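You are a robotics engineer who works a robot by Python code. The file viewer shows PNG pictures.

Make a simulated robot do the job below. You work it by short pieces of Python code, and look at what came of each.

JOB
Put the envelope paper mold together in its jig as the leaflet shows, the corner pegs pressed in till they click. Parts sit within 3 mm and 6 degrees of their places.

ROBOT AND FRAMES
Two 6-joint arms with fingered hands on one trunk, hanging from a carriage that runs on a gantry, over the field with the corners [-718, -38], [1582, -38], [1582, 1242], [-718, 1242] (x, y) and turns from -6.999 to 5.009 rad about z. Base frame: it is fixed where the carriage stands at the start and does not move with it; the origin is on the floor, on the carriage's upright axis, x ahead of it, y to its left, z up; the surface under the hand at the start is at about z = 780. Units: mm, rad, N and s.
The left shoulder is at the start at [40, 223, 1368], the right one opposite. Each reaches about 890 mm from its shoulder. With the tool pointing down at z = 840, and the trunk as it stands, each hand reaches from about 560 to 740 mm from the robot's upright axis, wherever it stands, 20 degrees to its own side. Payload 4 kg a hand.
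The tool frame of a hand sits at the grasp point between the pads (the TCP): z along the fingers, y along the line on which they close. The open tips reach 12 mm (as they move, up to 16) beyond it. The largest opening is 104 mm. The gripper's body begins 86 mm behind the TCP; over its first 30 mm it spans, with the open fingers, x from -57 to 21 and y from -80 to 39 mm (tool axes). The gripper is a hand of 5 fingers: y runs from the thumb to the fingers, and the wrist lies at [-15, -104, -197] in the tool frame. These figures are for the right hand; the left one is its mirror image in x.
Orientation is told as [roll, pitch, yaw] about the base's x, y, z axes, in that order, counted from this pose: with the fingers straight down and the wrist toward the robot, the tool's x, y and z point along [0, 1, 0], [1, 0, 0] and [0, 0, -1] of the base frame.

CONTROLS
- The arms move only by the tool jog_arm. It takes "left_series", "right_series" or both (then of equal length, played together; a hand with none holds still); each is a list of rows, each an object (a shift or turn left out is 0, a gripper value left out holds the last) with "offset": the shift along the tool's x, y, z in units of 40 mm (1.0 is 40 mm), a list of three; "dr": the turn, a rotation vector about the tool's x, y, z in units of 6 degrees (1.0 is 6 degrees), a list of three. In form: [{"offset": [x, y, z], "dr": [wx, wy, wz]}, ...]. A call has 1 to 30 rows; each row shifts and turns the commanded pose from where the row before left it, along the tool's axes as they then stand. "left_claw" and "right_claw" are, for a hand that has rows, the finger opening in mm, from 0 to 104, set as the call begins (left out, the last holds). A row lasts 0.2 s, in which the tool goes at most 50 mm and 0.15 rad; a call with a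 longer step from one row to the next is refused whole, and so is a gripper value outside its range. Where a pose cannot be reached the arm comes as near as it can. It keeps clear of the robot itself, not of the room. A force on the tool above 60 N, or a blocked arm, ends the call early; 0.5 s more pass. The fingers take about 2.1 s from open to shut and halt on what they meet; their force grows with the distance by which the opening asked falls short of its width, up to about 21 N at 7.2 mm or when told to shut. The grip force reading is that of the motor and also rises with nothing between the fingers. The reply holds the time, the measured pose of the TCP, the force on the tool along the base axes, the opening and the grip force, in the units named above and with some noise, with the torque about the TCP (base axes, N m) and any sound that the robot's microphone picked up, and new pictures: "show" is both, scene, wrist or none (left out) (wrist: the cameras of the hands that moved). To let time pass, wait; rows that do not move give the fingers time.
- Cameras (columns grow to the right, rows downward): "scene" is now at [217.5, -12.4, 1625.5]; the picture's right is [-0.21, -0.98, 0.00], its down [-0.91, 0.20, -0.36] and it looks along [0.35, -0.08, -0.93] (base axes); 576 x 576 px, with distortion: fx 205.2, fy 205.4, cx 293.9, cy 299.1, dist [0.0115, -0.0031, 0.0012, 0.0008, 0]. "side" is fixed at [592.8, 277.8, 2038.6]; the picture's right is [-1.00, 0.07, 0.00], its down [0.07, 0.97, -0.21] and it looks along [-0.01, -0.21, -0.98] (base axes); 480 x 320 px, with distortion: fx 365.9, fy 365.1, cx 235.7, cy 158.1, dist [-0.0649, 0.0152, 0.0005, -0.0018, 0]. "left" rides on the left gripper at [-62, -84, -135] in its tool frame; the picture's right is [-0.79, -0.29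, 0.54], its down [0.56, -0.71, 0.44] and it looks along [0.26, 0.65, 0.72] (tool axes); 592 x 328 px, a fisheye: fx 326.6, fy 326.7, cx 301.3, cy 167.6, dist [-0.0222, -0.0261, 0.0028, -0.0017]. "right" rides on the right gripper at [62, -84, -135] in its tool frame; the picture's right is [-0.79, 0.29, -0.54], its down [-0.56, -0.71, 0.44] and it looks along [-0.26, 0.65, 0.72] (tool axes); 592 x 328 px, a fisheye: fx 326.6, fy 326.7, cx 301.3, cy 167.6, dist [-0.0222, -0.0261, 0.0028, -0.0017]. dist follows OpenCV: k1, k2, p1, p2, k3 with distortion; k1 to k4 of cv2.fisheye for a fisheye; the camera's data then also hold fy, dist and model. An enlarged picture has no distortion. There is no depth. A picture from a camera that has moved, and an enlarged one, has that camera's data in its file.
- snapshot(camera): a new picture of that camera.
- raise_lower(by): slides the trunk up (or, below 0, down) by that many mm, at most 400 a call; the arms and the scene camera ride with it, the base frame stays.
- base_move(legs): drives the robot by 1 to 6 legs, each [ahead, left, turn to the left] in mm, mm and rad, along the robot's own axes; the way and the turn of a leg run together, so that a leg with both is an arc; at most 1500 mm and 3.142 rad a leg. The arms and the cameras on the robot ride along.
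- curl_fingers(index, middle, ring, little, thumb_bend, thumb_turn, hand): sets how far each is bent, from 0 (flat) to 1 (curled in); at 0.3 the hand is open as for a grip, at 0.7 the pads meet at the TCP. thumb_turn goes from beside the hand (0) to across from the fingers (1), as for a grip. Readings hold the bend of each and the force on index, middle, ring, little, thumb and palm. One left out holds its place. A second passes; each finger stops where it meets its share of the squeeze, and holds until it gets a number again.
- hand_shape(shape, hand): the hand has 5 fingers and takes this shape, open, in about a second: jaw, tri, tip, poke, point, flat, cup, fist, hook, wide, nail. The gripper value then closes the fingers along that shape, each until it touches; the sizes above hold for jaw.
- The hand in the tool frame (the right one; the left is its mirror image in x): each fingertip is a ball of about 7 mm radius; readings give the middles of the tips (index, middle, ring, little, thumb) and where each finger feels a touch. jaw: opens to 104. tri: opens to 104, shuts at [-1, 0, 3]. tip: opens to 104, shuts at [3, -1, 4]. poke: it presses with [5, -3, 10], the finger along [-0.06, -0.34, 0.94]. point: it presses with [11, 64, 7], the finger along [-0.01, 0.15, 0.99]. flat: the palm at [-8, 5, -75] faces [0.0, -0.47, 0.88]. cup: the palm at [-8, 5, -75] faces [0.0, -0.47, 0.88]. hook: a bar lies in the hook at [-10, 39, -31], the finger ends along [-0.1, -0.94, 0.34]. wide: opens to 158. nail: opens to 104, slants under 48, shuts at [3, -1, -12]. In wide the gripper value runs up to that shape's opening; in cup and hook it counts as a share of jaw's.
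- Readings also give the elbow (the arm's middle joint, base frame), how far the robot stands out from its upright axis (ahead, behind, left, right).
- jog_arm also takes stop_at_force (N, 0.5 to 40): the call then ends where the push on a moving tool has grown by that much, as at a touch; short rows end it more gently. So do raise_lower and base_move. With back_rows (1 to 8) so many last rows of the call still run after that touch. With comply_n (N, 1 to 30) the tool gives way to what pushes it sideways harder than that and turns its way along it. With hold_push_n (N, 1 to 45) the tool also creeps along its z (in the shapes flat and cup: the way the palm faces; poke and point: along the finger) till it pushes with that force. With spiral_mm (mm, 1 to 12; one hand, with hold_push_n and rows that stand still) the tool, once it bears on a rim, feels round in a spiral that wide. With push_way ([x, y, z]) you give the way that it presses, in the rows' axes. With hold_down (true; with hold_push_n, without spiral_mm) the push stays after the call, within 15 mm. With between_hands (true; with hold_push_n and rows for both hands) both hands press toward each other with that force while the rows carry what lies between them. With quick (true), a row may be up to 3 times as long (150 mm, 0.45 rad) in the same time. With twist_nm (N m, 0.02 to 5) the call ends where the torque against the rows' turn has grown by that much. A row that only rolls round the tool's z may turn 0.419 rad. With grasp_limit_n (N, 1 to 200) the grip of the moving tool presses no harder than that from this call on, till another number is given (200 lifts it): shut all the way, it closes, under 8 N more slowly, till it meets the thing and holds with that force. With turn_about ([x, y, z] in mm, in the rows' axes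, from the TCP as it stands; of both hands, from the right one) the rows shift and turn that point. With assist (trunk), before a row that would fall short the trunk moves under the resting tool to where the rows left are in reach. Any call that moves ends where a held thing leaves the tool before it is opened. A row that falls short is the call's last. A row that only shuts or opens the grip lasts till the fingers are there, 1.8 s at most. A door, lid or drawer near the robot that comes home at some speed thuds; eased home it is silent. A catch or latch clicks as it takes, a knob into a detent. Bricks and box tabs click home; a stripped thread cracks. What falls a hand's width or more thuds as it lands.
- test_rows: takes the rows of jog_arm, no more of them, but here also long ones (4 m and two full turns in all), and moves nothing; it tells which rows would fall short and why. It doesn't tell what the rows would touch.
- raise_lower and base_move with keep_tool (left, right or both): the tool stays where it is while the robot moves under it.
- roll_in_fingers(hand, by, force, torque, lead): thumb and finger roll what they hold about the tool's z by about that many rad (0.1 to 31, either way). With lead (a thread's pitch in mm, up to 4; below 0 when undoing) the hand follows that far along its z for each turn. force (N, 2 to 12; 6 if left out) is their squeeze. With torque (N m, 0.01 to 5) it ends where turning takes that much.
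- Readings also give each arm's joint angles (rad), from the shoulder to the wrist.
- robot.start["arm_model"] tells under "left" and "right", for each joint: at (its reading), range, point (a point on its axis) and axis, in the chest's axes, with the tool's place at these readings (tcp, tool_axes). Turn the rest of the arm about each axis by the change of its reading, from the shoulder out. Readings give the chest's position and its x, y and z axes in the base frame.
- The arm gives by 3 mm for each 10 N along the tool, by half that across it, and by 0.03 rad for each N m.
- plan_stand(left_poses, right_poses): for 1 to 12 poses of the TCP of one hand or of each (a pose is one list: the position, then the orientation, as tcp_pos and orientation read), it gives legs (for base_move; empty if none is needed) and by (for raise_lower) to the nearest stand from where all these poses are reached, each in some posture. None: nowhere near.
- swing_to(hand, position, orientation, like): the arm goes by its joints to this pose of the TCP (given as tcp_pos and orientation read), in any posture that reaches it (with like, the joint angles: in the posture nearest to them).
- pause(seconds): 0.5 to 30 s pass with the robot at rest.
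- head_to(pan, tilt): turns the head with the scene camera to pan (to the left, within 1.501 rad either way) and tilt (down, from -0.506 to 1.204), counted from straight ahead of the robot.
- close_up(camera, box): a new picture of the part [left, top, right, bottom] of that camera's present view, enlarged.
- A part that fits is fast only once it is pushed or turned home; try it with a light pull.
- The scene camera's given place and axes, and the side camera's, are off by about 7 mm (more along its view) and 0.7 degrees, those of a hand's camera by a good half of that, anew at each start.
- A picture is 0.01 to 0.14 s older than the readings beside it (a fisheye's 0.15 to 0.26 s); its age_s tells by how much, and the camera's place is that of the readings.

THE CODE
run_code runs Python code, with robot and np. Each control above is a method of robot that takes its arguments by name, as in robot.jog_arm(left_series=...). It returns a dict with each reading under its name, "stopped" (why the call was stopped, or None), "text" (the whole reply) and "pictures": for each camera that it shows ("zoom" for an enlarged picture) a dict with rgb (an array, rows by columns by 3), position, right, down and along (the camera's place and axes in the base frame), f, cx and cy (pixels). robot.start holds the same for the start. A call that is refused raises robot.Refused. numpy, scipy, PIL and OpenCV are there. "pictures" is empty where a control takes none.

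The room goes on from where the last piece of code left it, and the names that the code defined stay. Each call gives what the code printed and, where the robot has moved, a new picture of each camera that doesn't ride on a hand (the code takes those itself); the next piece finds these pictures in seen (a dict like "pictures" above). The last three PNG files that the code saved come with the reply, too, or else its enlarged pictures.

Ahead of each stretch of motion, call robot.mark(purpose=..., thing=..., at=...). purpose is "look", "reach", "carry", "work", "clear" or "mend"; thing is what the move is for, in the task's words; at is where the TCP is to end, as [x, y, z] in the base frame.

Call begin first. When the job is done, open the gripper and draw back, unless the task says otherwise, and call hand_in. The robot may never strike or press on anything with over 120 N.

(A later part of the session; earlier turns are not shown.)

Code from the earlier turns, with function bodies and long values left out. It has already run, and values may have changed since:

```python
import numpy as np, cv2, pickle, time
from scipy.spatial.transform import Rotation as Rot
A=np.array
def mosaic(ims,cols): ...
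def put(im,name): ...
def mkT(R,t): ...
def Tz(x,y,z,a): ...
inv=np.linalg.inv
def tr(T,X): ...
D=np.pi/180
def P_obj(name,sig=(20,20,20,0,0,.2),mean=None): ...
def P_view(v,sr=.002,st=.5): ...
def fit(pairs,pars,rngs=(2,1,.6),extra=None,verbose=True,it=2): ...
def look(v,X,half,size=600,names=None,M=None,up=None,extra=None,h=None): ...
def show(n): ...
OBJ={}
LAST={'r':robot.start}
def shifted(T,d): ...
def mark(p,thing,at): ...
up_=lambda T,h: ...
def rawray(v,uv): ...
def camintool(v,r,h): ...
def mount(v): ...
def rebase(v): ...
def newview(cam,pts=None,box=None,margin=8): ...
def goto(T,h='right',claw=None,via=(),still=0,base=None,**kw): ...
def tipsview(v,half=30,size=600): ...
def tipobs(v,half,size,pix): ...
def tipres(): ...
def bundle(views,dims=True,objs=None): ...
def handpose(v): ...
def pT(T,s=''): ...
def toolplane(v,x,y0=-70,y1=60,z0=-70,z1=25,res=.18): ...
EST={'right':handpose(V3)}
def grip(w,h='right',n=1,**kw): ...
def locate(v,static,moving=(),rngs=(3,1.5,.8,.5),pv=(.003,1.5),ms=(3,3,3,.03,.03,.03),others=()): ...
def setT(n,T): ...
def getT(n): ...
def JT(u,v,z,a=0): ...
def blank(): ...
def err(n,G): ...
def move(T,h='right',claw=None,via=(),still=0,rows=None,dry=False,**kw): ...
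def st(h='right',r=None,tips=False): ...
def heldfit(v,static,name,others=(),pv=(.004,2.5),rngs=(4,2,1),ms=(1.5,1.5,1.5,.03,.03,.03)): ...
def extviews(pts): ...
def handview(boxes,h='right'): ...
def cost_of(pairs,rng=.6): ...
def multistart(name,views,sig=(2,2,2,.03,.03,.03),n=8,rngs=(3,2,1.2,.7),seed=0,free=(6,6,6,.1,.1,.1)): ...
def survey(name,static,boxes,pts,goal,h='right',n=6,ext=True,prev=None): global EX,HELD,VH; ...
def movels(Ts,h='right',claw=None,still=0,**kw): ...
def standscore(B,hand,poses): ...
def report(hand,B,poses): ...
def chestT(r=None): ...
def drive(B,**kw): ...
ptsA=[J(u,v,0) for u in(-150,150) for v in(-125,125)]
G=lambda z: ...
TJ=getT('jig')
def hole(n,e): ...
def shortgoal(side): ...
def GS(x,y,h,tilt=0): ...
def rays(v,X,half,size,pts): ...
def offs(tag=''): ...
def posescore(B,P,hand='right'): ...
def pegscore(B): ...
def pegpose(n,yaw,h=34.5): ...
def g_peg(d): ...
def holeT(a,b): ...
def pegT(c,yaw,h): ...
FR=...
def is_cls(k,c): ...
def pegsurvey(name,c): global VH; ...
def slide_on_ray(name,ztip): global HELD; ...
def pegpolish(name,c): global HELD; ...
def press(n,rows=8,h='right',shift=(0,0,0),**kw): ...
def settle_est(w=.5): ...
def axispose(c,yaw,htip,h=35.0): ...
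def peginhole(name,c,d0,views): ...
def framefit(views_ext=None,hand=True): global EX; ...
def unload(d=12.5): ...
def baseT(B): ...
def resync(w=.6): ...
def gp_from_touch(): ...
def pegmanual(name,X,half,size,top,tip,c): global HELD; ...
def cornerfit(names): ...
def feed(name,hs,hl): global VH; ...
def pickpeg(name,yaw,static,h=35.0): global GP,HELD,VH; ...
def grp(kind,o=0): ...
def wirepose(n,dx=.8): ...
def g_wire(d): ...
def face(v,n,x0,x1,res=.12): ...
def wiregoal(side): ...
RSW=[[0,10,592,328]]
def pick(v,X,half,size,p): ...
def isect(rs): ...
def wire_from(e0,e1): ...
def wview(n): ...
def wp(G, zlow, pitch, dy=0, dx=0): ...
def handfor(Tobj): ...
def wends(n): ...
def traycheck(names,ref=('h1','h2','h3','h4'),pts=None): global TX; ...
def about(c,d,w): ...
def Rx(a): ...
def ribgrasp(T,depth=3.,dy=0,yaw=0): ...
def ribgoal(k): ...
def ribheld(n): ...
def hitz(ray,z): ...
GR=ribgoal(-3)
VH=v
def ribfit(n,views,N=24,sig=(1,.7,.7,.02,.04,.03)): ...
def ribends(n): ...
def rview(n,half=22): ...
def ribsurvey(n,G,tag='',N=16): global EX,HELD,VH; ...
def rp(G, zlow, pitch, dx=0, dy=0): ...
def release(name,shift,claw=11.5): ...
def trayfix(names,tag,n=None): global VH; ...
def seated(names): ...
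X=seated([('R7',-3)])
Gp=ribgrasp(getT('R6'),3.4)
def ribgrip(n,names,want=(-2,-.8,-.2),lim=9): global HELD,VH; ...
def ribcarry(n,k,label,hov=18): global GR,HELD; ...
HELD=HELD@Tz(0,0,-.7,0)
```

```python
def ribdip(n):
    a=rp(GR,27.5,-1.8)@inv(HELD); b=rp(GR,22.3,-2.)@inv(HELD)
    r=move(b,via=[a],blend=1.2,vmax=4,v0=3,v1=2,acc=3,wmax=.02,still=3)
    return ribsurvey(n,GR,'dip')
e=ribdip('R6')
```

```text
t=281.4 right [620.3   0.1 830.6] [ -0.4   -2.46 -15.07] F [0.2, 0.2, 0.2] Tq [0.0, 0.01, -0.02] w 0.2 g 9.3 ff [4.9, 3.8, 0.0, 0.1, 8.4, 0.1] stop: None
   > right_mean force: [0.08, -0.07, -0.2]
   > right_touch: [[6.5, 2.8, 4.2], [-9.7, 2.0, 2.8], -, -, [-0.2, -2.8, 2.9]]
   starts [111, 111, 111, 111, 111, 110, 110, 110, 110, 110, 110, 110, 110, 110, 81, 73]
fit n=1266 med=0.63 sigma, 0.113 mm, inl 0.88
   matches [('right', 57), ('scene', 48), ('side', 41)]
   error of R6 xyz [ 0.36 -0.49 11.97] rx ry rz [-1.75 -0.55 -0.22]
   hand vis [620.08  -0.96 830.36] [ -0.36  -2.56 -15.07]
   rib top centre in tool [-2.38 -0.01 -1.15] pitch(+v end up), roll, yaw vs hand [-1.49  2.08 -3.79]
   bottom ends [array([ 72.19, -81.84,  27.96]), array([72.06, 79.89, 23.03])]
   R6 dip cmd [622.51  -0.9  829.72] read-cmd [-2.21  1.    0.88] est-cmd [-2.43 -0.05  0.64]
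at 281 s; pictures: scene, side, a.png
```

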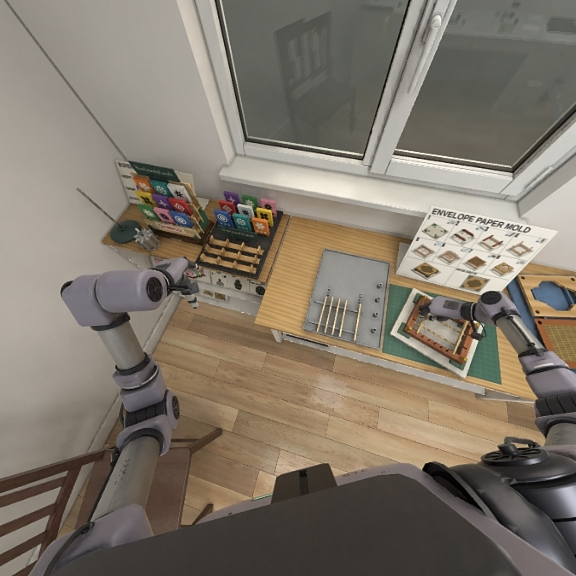

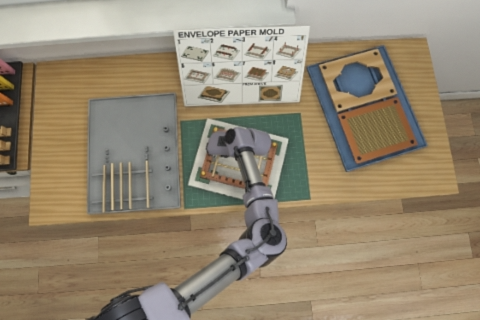

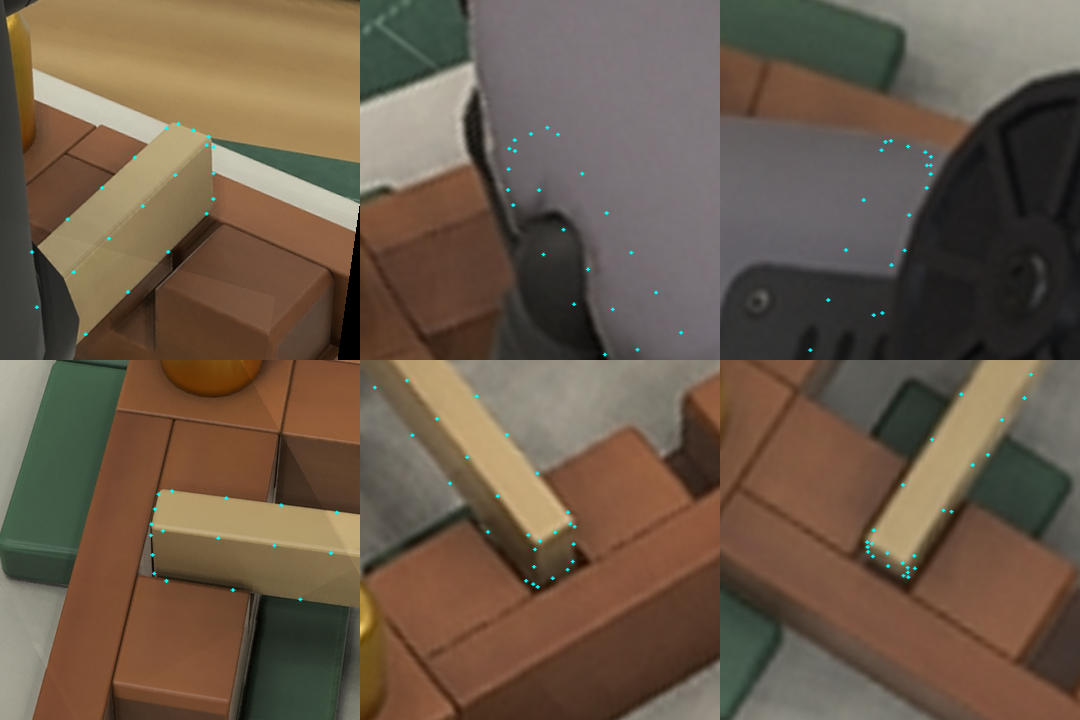

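```python
def ribdown(n,z):
    a=rp(GR,21.5,-1.1,0,.6)@inv(HELD); b=rp(GR,z,0,0,.5)@inv(HELD)
    r=move(b,via=[a],blend=1.5,vmax=3.5,v0=3,v1=2,acc=3,wmax=.02,still=3)
    return ribsurvey(n,GR,'down')
e=ribdown('R6',18.8)
```

```text
t=282.7 right [620.9   0.8 823.6] [  1.2   -2.35 -14.78] F [0.3, 0.4, 2.9] Tq [-0.05, -0.06, 0.02] w 0.2 g 9.4 ff [4.8, 6.5, 0.0, 0.0, 8.4, 0.0] stop: None
   > right_mean force: [0.06, 0.3, 2.36]
   > right_touch: [[6.0, 3.3, 4.6], [-10.1, 7.0, 3.9], -, -, [0.3, -2.7, 2.6]]
   starts [101, 101, 101, 101, 101, 101, 101, 101, 101, 101, 101, 101, 90, 72, 65, 62]
fit n=1241 med=0.79 sigma, 0.141 mm, inl 0.85
   matches [('right', 53), ('scene', 41), ('side', 39)]
   error of R6 xyz [0.34 1.28 5.85] rx ry rz [-0.61 -1.02 -0.16]
   hand vis [620.36   0.5  824.45] [  1.49  -2.25 -14.66]
   rib top centre in tool [-2.26  0.04 -1.02] pitch(+v end up), roll, yaw vs hand [-2.22  1.2  -4.19]
   bottom ends [array([ 72.23, -80.1 ,  20.23]), array([71.95, 81.69, 18.52])]
   R6 down cmd [622.47  -0.16 823.1 ] read-cmd [-1.57  0.96  0.5 ] est-cmd [-2.11  0.66  1.35]
at 283 s; pictures: scene, side, a.png
```

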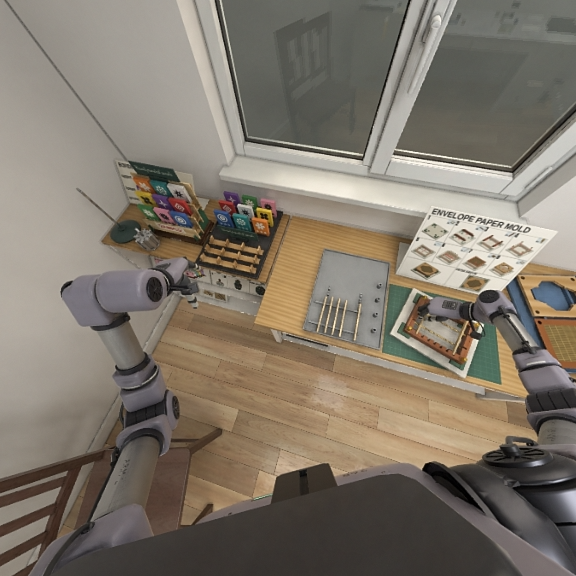

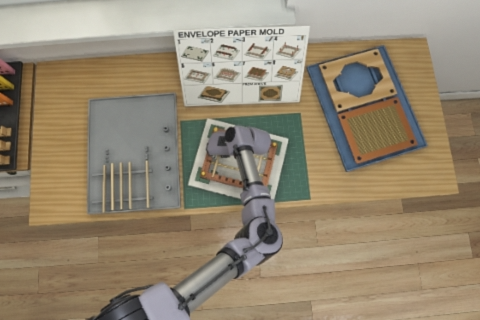

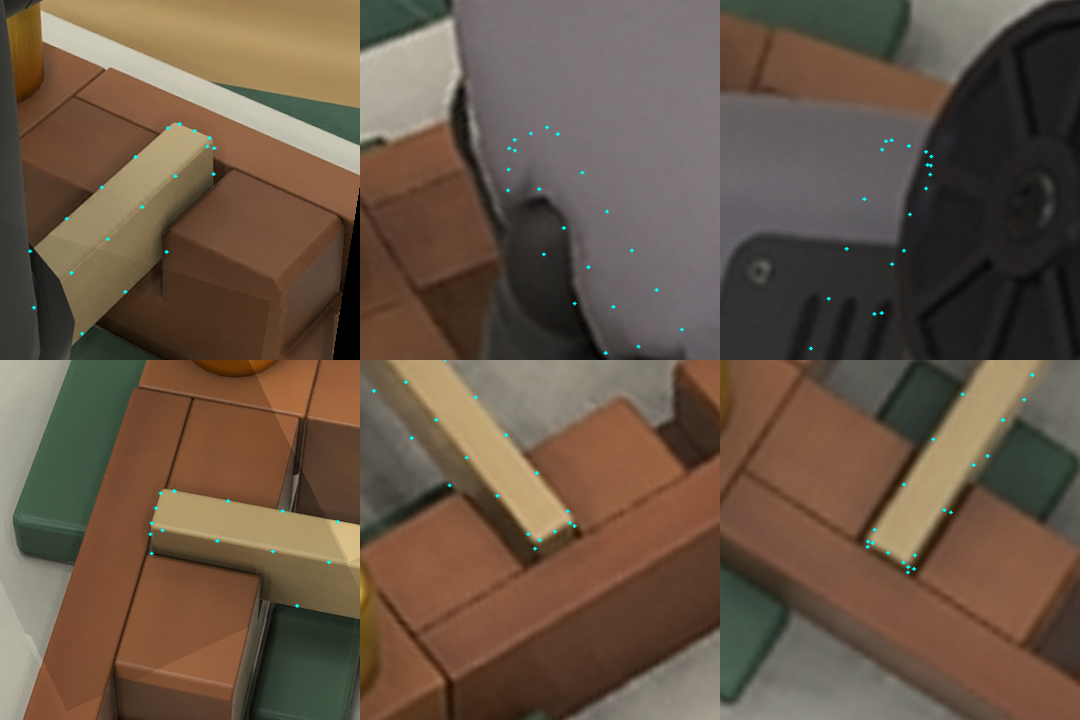

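```python
def release(n,label,shift,rise,claw=15.5):
    global VH
    E=EST['right']; u=TJ[:3,0]
    Ts=[shifted(up_(E,rise*.45),u*shift*.55),shifted(up_(E,rise),u*shift)]
    mark('clear',label,up_(Ts[-1],40)); r=movels(Ts,claw=claw,still=2); print('   tips',r['right_fingertips'])
    v=handview([[0,10,592,328]]); v.d[:]=VH.d; VH=v
    fit([(VH,k) for k in FR],P_view(VH,.004,2.5),rngs=(3,2,1,.6),verbose=False); EST['right']=handpose(VH)
    setT(n,GR); multistart(n,[VH],n=10,sig=(.2,.2,2,.015,.01,.002),free=(.5,.7,5,.05,.05,.005)); err(n,GR); ribends(n)
    put(mosaic([look(VH,tr(GR,[0,40,8]),55,600,[n]),look(VH,tr(GR,[0,-70,8]),30,600,[n])],2),'a.png')
release('R6','second rib',-3.5,3.2,16)
```

```text
t=284.0 right [616.3   1.8 827.3] [  1.26  -2.12 -14.84] F [-0.3, 1.1, 1.1] Tq [-0.02, 0.0, 0.0] w 16.0 g 0.1 ff [0.0, 0.8, 0.0, 0.1, 0.0, 0.1] stop: None
   > right_mean force: [0.33, -0.17, -0.26]
   > right_touch: [-, [-10.3, 23.6, 5.7], -, -, -]
   tips [[6.9, 16.3, 4.3], [-10.0, 14.8, 3.3], [-26.5, -8.4, -59.6], [-42.8, -9.8, -64.9], [0.2, -17.1, 2.8]]
   starts [39, 39, 39, 39, 39, 39, 38, 38, 38, 38]
   error of R6 xyz [-0.48  1.27  0.93] rx ry rz [ 0.73 -1.29  0.44]
   bottom ends [array([ 72.28, -80.1 ,  13.42]), array([70.26, 81.67, 15.49])]
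at 284 s; pictures: scene, side, a.png
```

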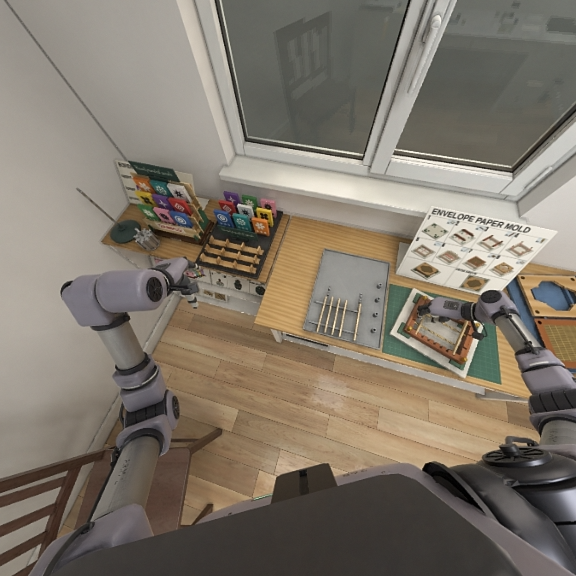

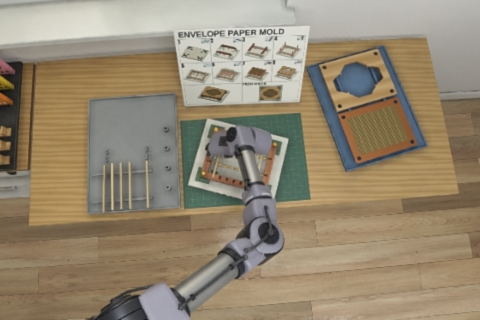

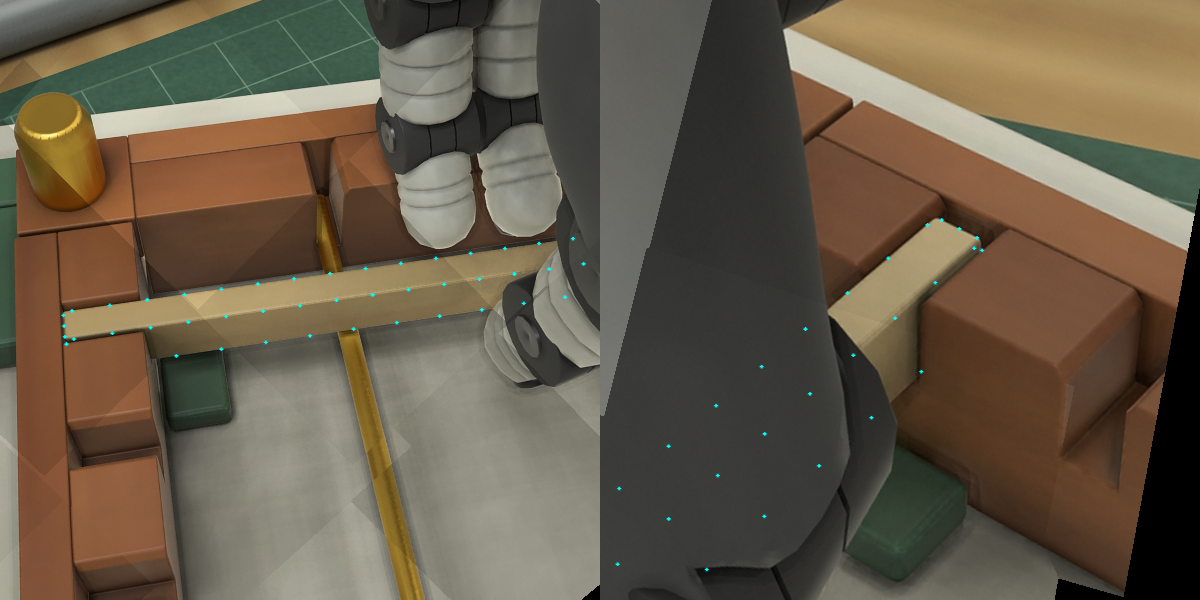

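```python
Gp=ribgrasp(getT('R7')@Tz(0,-6,0,0),3.0,dy=1.0,yaw=3.5); pT(Gp)
mark('mend','first rib',Gp)
E=EST['right']; a=E.copy(); a[2,3]=856; b=Gp.copy(); b[2,3]=856
assert move(up_(Gp,17),via=[a,b],blend=[14,8],dry=True)
r=move(up_(Gp,17),via=[a,b],blend=[14,8],claw=13,still=3,vmax=30,v0=6,acc=9)
VH=handview(RSW); EX=extviews(ptsA)
fit([(VH,k) for k in FR],P_view(VH,.004,2.5),rngs=(4,2,1),verbose=False)
for w,pw in EX: fit([(w,k) for k in FR],P_view(w,*pw),rngs=(4,2,1),verbose=False)
multistart('R7',[VH]+[w for w,_ in EX],n=8,sig=(.5,.5,.8,.01,.03,.005),free=(2,2,2,.05,.1,.03))
setT('R6',ribgoal(3)); multistart('R6',[w for w,_ in EX],n=8,sig=(.3,.5,.8,.01,.03,.003),free=(1,1,3,.05,.1,.01))
M=fit([(v,k) for v in[VH]+[w for w,_ in EX] for k in FR+['R7','R6']],P_view(VH,.003,1.5)+sum([P_view(w,*pw) for w,pw in EX],[])+P_obj('R7',(3,3,3,.03,.05,.03))+P_obj('R6',(3,3,3,.03,.05,.03)),rngs=(1,.6,.4))
ribends('R7'); ribends('R6'); EST['right']=handpose(VH); offs('mend hover'); print(LAST['r']['right_fingertips']); ribheld('R7'); rview('R7')
```

```text
[483.24  37.21 827.24] [ -4.33  -4.38 -14.36]
sim ok True min margin 0.58 min sv 0.133 max step 0.15 end [-0.26  1.13  0.85  2.22 -1.16 -1.96] sv end 0.13
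8 rows: every row is in reach
t=286.7 right [484.9  36.8 843.8] [ -4.35  -4.35 -14.61] F [-0.5, -0.6, 0.1] Tq [-0.03, -0.02, 0.04] w 14.1 g 0.0 ff [0.0, 0.0, 0.1, 0.0, 0.0, 0.0] stop: None
   > right_mean force: [0.02, -0.2, -0.08]
   starts [110, 110, 110, 110, 110, 109, 109, 109]
   starts [131, 131, 131, 129, 129, 129, 129, 129]
fit n=1836 med=0.56 sigma, 0.098 mm, inl 0.89
   bottom ends [array([-70.36, -84.15,  26.51]), array([-72.39,  77.13,  13.78])]
   bottom ends [array([ 72.29, -79.89,  13.59]), array([71.93, 81.91, 13.66])]
   mend hover cmd [485.19  36.61 844.19] read-cmd [-0.29  0.19 -0.39] est-cmd [-1.93  0.99 -0.03]
[[7.4, 13.9, 3.6], [-10.1, 12.9, 4.4], [-26.1, -7.3, -54.5], [-42.4, -9.3, -62.0], [0.8, -14.3, 3.4]]
   rib top centre in tool [ 5.13 -3.23 17.5 ] pitch(+v end up), roll, yaw vs hand [-0.34  0.33 -3.35]
at 287 s; pictures: scene, side, a.png
```

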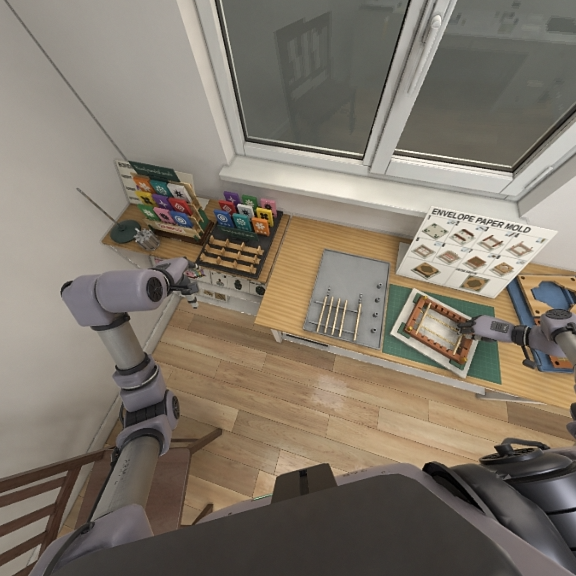

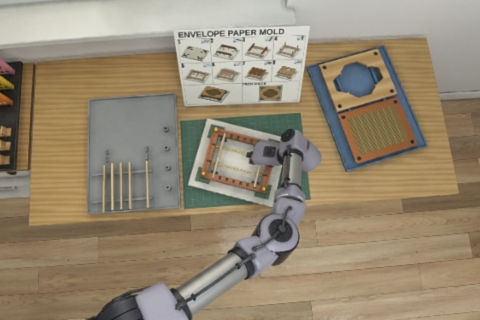

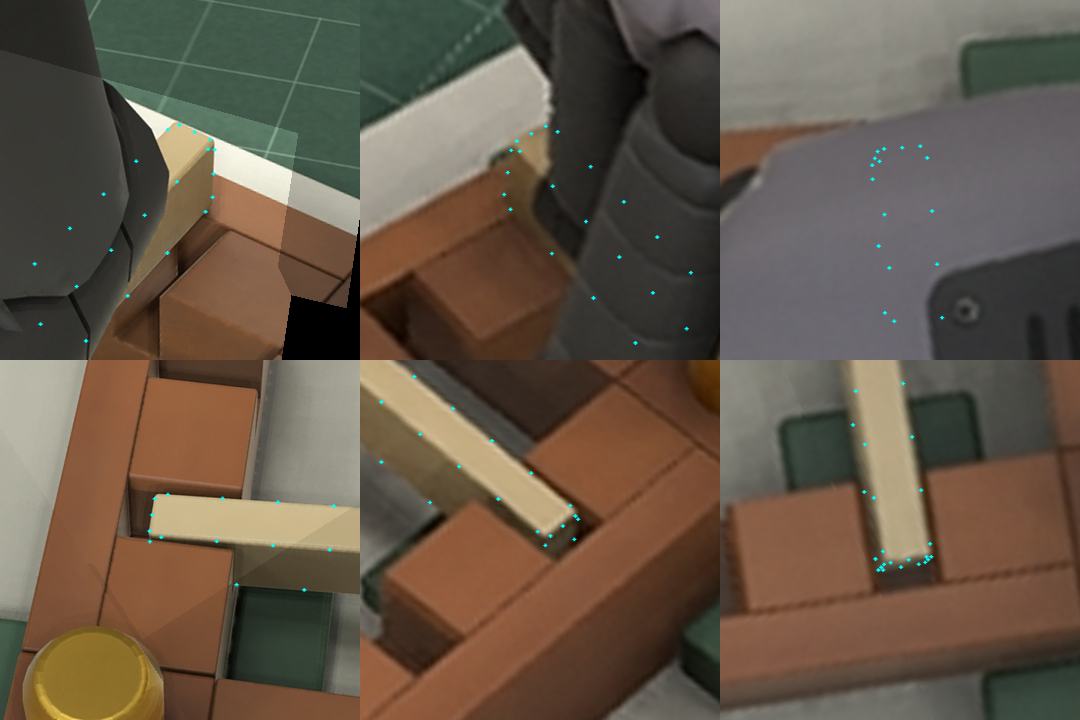

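```python
Gp=ribgrasp(getT('R7')@Tz(0,-6,0,0),2.7,dy=.6,yaw=3.5); pT(Gp)
Gp[:3,:3]=EST['right'][:3,:3]
r=move(Gp,via=[up_(Gp,10)],blend=3,vmax=6,v0=4,v1=2,acc=4,still=3)
v=handview(RSW); v.d[:]=VH.d; VH=v
fit([(VH,k) for k in FR],P_view(VH,.004,2.5),rngs=(3,2,1,.6),verbose=False); EST['right']=handpose(VH); offs('mend down'); HELD=ribheld('R7')
put(look(VH,tr(getT('R7'),[0,25,8]),60,600,['R7']),'a.png')
```

```text
[481.97  37.71 826.92] [ -4.79  -6.87 -14.16]
t=288.4 right [481.1  38.9 825.9] [ -4.35  -4.35 -14.61] F [-0.2, 1.2, 0.3] Tq [0.01, 0.01, 0.01] w 14.1 g 0.1 ff [0.1, 0.1, 0.0, 0.0, 0.1, 0.1] stop: None
   > right_mean force: [0.18, 0.11, 0.28]
   mend down cmd [483.9   36.73 826.96] read-cmd [-2.8   2.17 -1.06] est-cmd [-2.15  1.07 -0.56]
   rib top centre in tool [ 3.96 -0.41 -0.06] pitch(+v end up), roll, yaw vs hand [-0.36  0.32 -3.32]
at 288 s; pictures: scene, side, a.png
```

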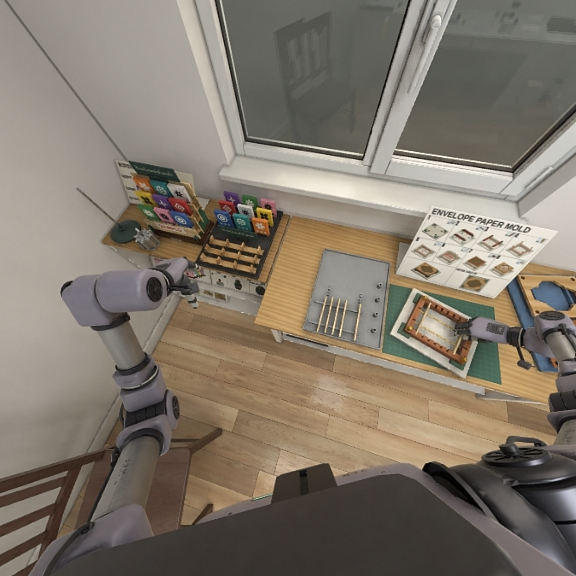

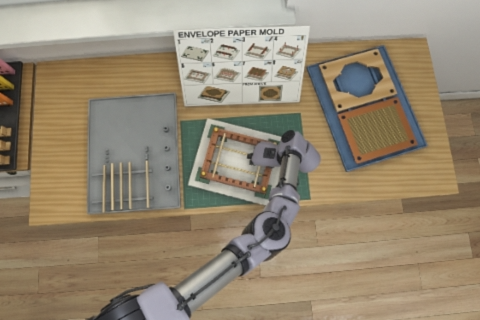

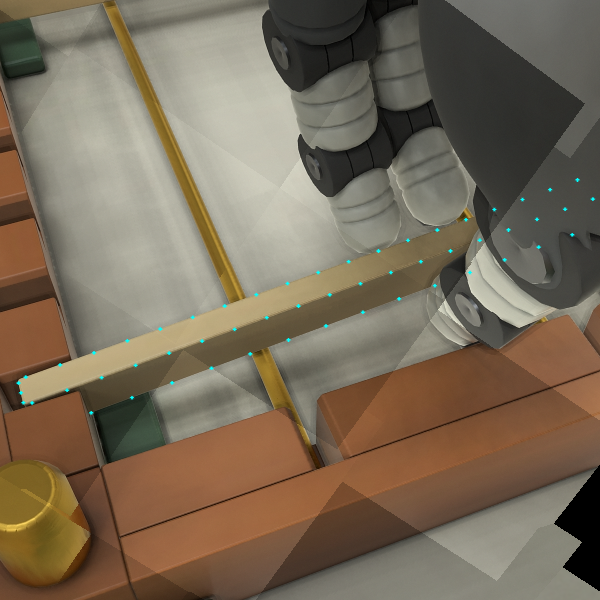

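```python
grip(0,n=3,grasp_limit_n=9)
GR=ribgoal(-3)
b=rp(GR,15.8,-4.1,0,.3)@inv(HELD); pT(EST['right']); pT(b)
r=move(b,rows=3,still=3)
e=ribsurvey('R7',GR,'mend')
```

```text
t=289.9 right [480.9  39.  826. ] [ -4.35  -4.35 -14.61] F [0.2, -0.6, 0.4] Tq [-0.01, -0.01, 0.03] w 2.5 g 9.1 ff [4.4, 3.0, 0.0, 0.0, 7.4, 0.0] stop: None
   > right_mean force: [-0.03, -0.1, 0.09]
   > right_touch: [[5.1, 1.9, 4.6], [-10.2, 1.2, 3.1], -, -, [-0.4, -4.8, 2.5]]
   tips [[6.0, 6.7, 3.5], [-10.4, 7.6, 4.3], [-25.6, -6.9, -60.8], [-41.8, -8.7, -65.0], [0.1, -8.2, 2.9]] chest [964.3, 566.0, 1369.1]
 [481.75  37.8  826.39] [ -4.4   -4.23 -14.57]
 [482.68  40.8  827.79] [ -3.74  -0.09 -15.36]
t=291.3 right [483.3  40.9 829.3] [ -3.9   -0.29 -15.58] F [0.5, 0.0, -0.2] Tq [0.0, 0.04, -0.01] w 3.4 g 9.3 ff [4.3, 3.0, 0.0, 0.0, 7.2, 0.1] stop: None
   > right_mean force: [0.17, -0.42, 0.27]
   > right_touch: [[6.1, 2.3, 4.4], [-9.7, 0.8, 2.9], -, -, [-1.2, -4.4, 3.2]]
   starts [108, 108, 107, 107, 107, 107, 107, 107, 107, 107, 107, 107, 107, 107, 69, 61]
fit n=1600 med=0.66 sigma, 0.108 mm, inl 0.89
   matches [('right', 50), ('scene', 44), ('side', 34)]
   error of R7 xyz [-0.61  0.63  9.58] rx ry rz [-6.64  2.42 -0.47]
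   hand vis [482.87  41.63 829.13] [ -3.92  -0.26 -15.49]
   rib top centre in tool [ 3.93 -0.46 -0.12] pitch(+v end up), roll, yaw vs hand [-2.65  3.02 -3.55]
   bottom ends [array([-72.94, -80.31,  32.39]), array([-72.76,  80.4 ,  13.67])]
   R7 mend cmd [484.83  39.73 828.35] read-cmd [-1.53  1.17  0.95] est-cmd [-1.96  1.9   0.78]
at 291 s; pictures: scene, side, a.png
```

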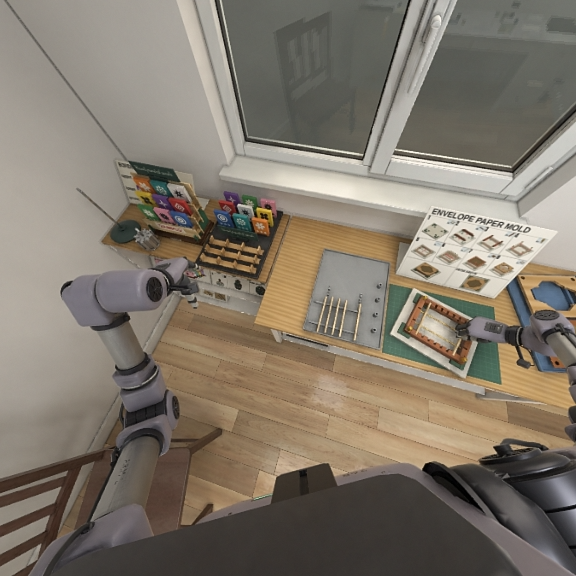

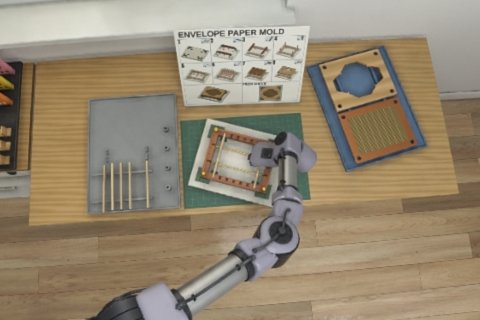

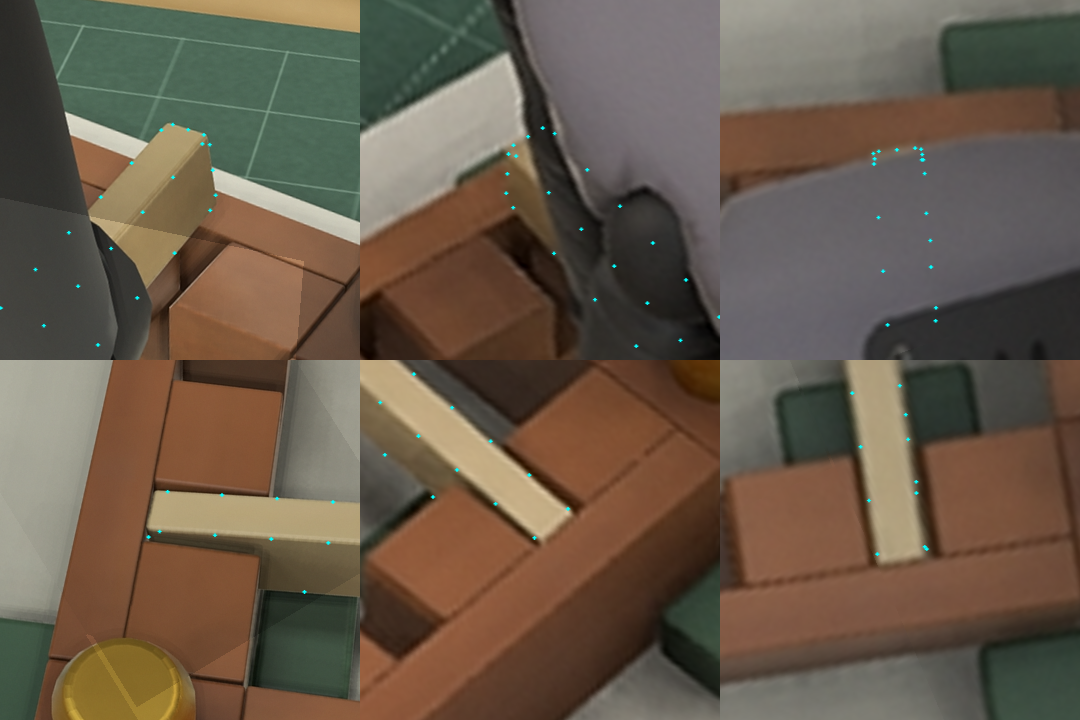

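```python
a=rp(GR,15,-3,0,.3)@inv(HELD); b=rp(GR,15.6,0,0,.3)@inv(HELD); pT(a); pT(b)
r=move(b,via=[a],blend=1.5,vmax=3.5,v0=3,v1=2,acc=3,wmax=.025,still=3)
e=ribsurvey('R7',GR,'down')
```

```text
[482.7   40.6  825.19] [ -0.44  -2.91 -15.05]
 [482.52  40.07 821.37] [  2.56  -3.09 -15.2 ]
t=293.2 right [482.1  38.9 823.9] [  2.29  -2.98 -15.01] F [-1.2, 0.9, 4.1] Tq [-0.03, 0.0, -0.04] w 3.4 g 9.4 ff [4.8, 2.9, 0.0, 0.1, 8.7, 0.0] stop: None
   > right_mean force: [-1.0, 0.62, 4.33]
   > right_touch: [[6.5, 1.8, 3.4], [-10.4, 0.8, 2.8], -, -, [-1.3, -4.7, 2.6]]
   starts [91, 91, 91, 90, 90, 90, 90, 89, 89, 82, 82, 80, 70, 66, 57, 43]
fit n=1441 med=0.61 sigma, 0.102 mm, inl 0.90
   matches [('right', 55), ('scene', 46), ('side', 19)]
   error of R7 xyz [-0.42 -1.67  6.15] rx ry rz [-4.38 -1.4  -0.33]
   hand vis [481.71  38.73 823.89] [  2.21  -3.03 -14.99]
   rib top centre in tool [ 4.41 -0.7  -1.58] pitch(+v end up), roll, yaw vs hand [-6.75  1.7  -3.95]
   bottom ends [array([-72.82, -82.92,  25.79]), array([-72.49,  78.4 ,  13.42])]
   R7 down cmd [484.48  38.17 820.59] read-cmd [-2.38  0.73  3.31] est-cmd [-2.77  0.56  3.31]
at 293 s; pictures: scene, side, a.png
```

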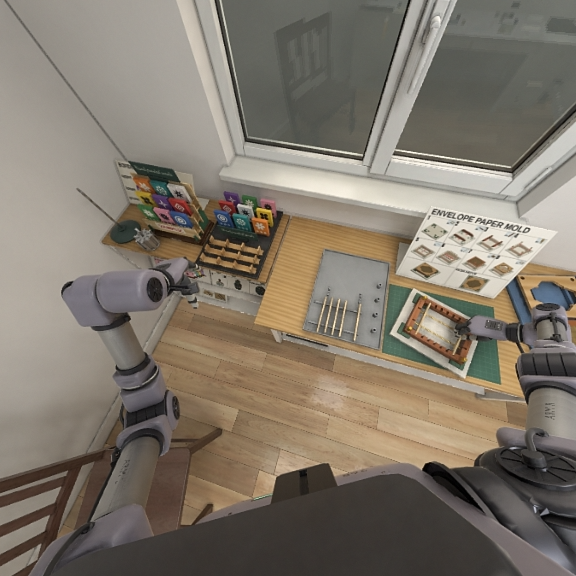

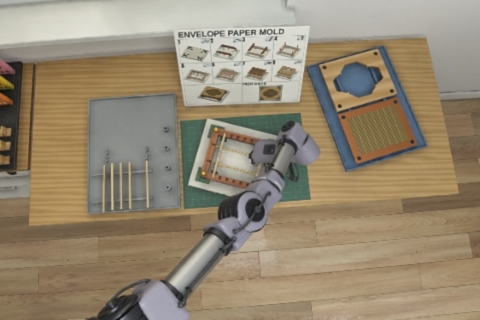

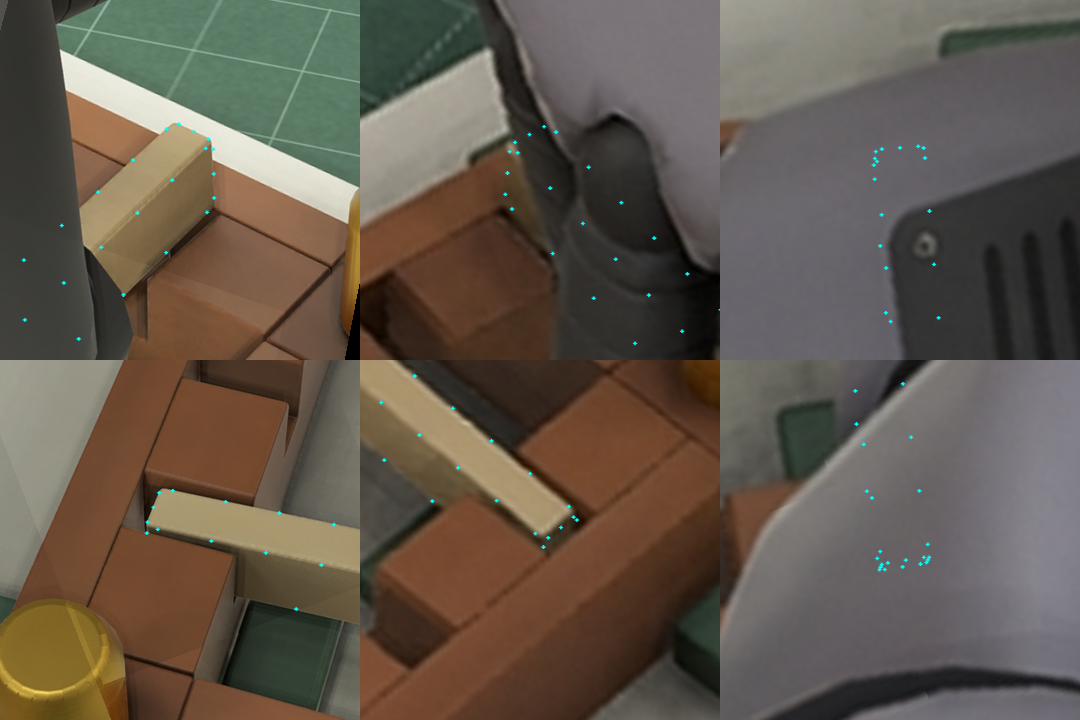

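```python
E=EST['right']; vv=TJ[:3,1]
r=movels([shifted(up_(E,.6),vv*.8),shifted(up_(E,.9),vv*1.7),shifted(up_(E,.7),vv*2.4)],still=3)
HELD=mkT(Rot.from_rotvec([0,0,0]).as_matrix(),[0,0,0])@HELD
H_old=HELD.copy(); HELD=HELD@mkT(np.eye(3),[0,0,7])@mkT(Rx(3*D),[0,0,0])@mkT(np.eye(3),[0,0,-7])
e=ribsurvey('R7',GR,'down',N=24)
```

```text
t=294.5 right [483.7  40.5 821.8] [  2.23  -2.92 -14.95] F [-0.4, -1.0, -0.8] Tq [0.02, 0.0, -0.06] w 3.1 g 8.6 ff [4.7, 2.5, 0.0, 0.1, 7.5, 0.0] stop: None
   > right_mean force: [0.01, -0.41, -0.11]
   > right_touch: [[6.3, 2.1, 3.2], [-9.9, 0.7, 4.2], -, -, [-1.0, -4.9, 2.8]]
   starts [102, 101, 101, 101, 101, 101, 100, 100, 100, 100, 99, 99, 99, 99, 99, 99, 99, 99, 99, 99, 99, 89, 68, 61]
fit n=1488 med=0.65 sigma, 0.111 mm, inl 0.92
   matches [('right', 49), ('scene', 44), ('side', 40)]
   error of R7 xyz [0.09 0.71 3.51] rx ry rz [-2.25 -1.2   0.22]
   hand vis [482.87  41.32 821.72] [  2.26  -2.92 -14.96]
   rib top centre in tool [ 3.52 -0.51 -1.16] pitch(+v end up), roll, yaw vs hand [-4.64  1.72 -3.48]
   bottom ends [array([-71.49, -80.71,  20.14]), array([-72.82,  80.96,  13.79])]
   R7 down cmd [485.26  40.44 821.29] read-cmd [-1.56  0.06  0.51] est-cmd [-2.39  0.88  0.43]
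at 295 s; pictures: scene, side, a.png
```

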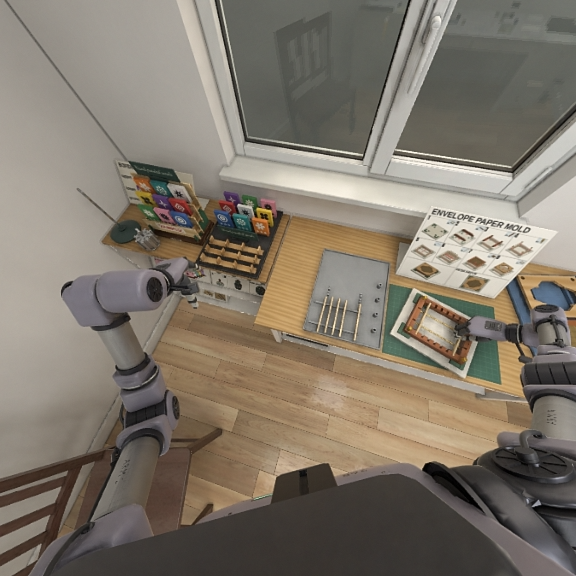

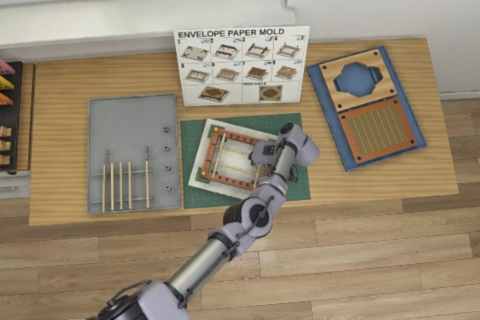

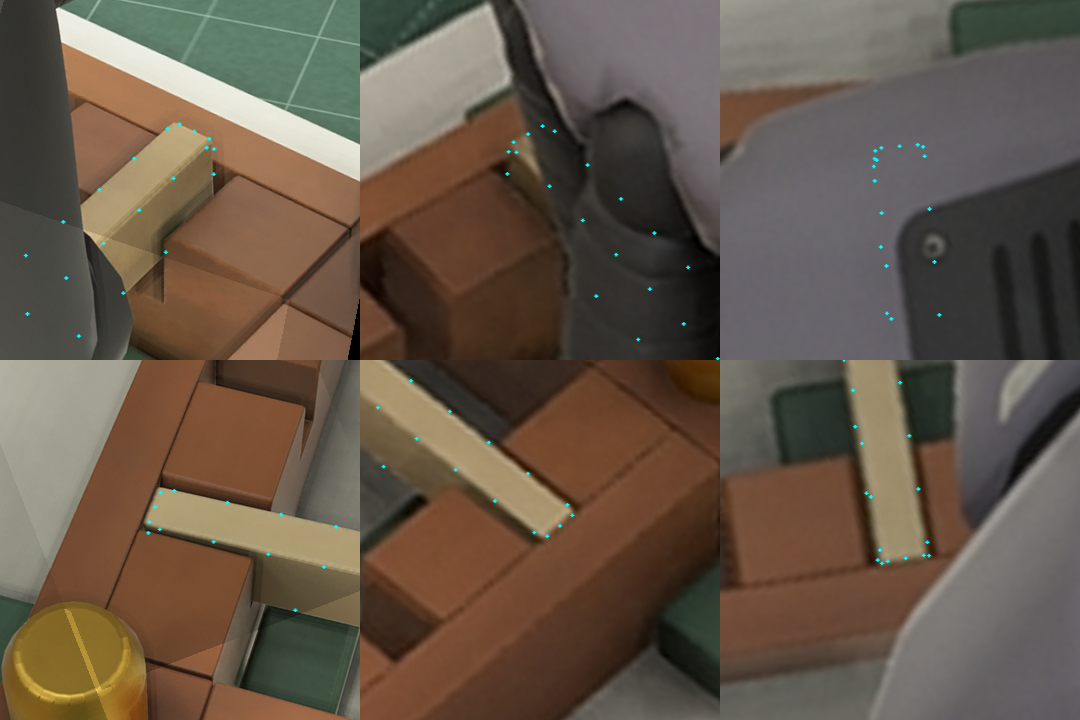

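```python
release('R7','first rib',1.6,2.8,15)
EXs=extviews(np.r_[A([[790,-60,790],[1120,170,790]]),ptsA])
for w,pw in EXs: fit([(w,k) for k in FR+['h1','h2','h3','h4']],P_view(w,*pw),rngs=(3,2,1),verbose=False)
def trayribs(names):
    old={n:OBJ[n][1].copy() for n in names}
    for n in names: multistart(n,[w for w,_ in EXs],n=4,sig=(1,1,0,0,0,.01),free=(3,3,.1,.001,.05,.05))
    for n in names: print(n,OBJ[n][1][:3].round(2),(OBJ[n][1][3:]/D).round(2),'moved',(OBJ[n][1]-old[n])[[0,1]].round(2))
    put(mosaic([look(w,[960,78,795],120,600,names) for w,_ in EXs],2),'b.png')
trayribs(['R1','R2','R3','R4','R5'])
```

```text
t=295.8 right [485.4  40.7 824.5] [  2.23  -2.92 -14.95] F [-0.1, 0.7, -0.4] Tq [-0.01, -0.02, 0.01] w 15.3 g 0.0 ff [0.0, 0.0, 0.1, 0.0, 0.3, 0.0] stop: None
   > right_mean force: [-0.12, 0.23, -0.05]
   tips [[6.7, 13.0, 4.1], [-9.1, 13.3, 4.2], [-26.9, -5.1, -64.7], [-43.1, -7.2, -68.5], [-0.3, -16.1, 1.9]]
   starts [38, 38, 37, 37, 37, 37, 37, 36, 36, 36]
   error of R7 xyz [-0.6   0.65  0.9 ] rx ry rz [ 0.6  -1.46  0.41]
   bottom ends [array([-71.87, -80.83,  13.51]), array([-73.82,  80.95,  15.2 ])]
   starts [156, 156, 156, 156]
   starts [141, 141, 141, 141]
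   starts [143, 143, 143, 143]
   starts [153, 152, 152, 152]
   starts [146, 146, 146, 142]
R1 [870.72  78.48 795.66] [ 0.01 -0.32  0.03] moved [-0.   -0.07]
R2 [930.89  78.34 795.51] [ 0.   -0.66  0.03] moved [ 0.06 -0.06]
R3 [960.57  78.33 795.52] [-0.    0.91 -0.  ] moved [-0.22 -0.03]
R4 [990.36  78.34 795.49] [-0.    2.11 -0.  ] moved [-0.42 -0.02]
R5 [1019.82   80.32  795.45] [-0.01  0.78 -1.34] moved [-0.98  2.01]
at 296 s; pictures: scene, side, a.png, b.png
```

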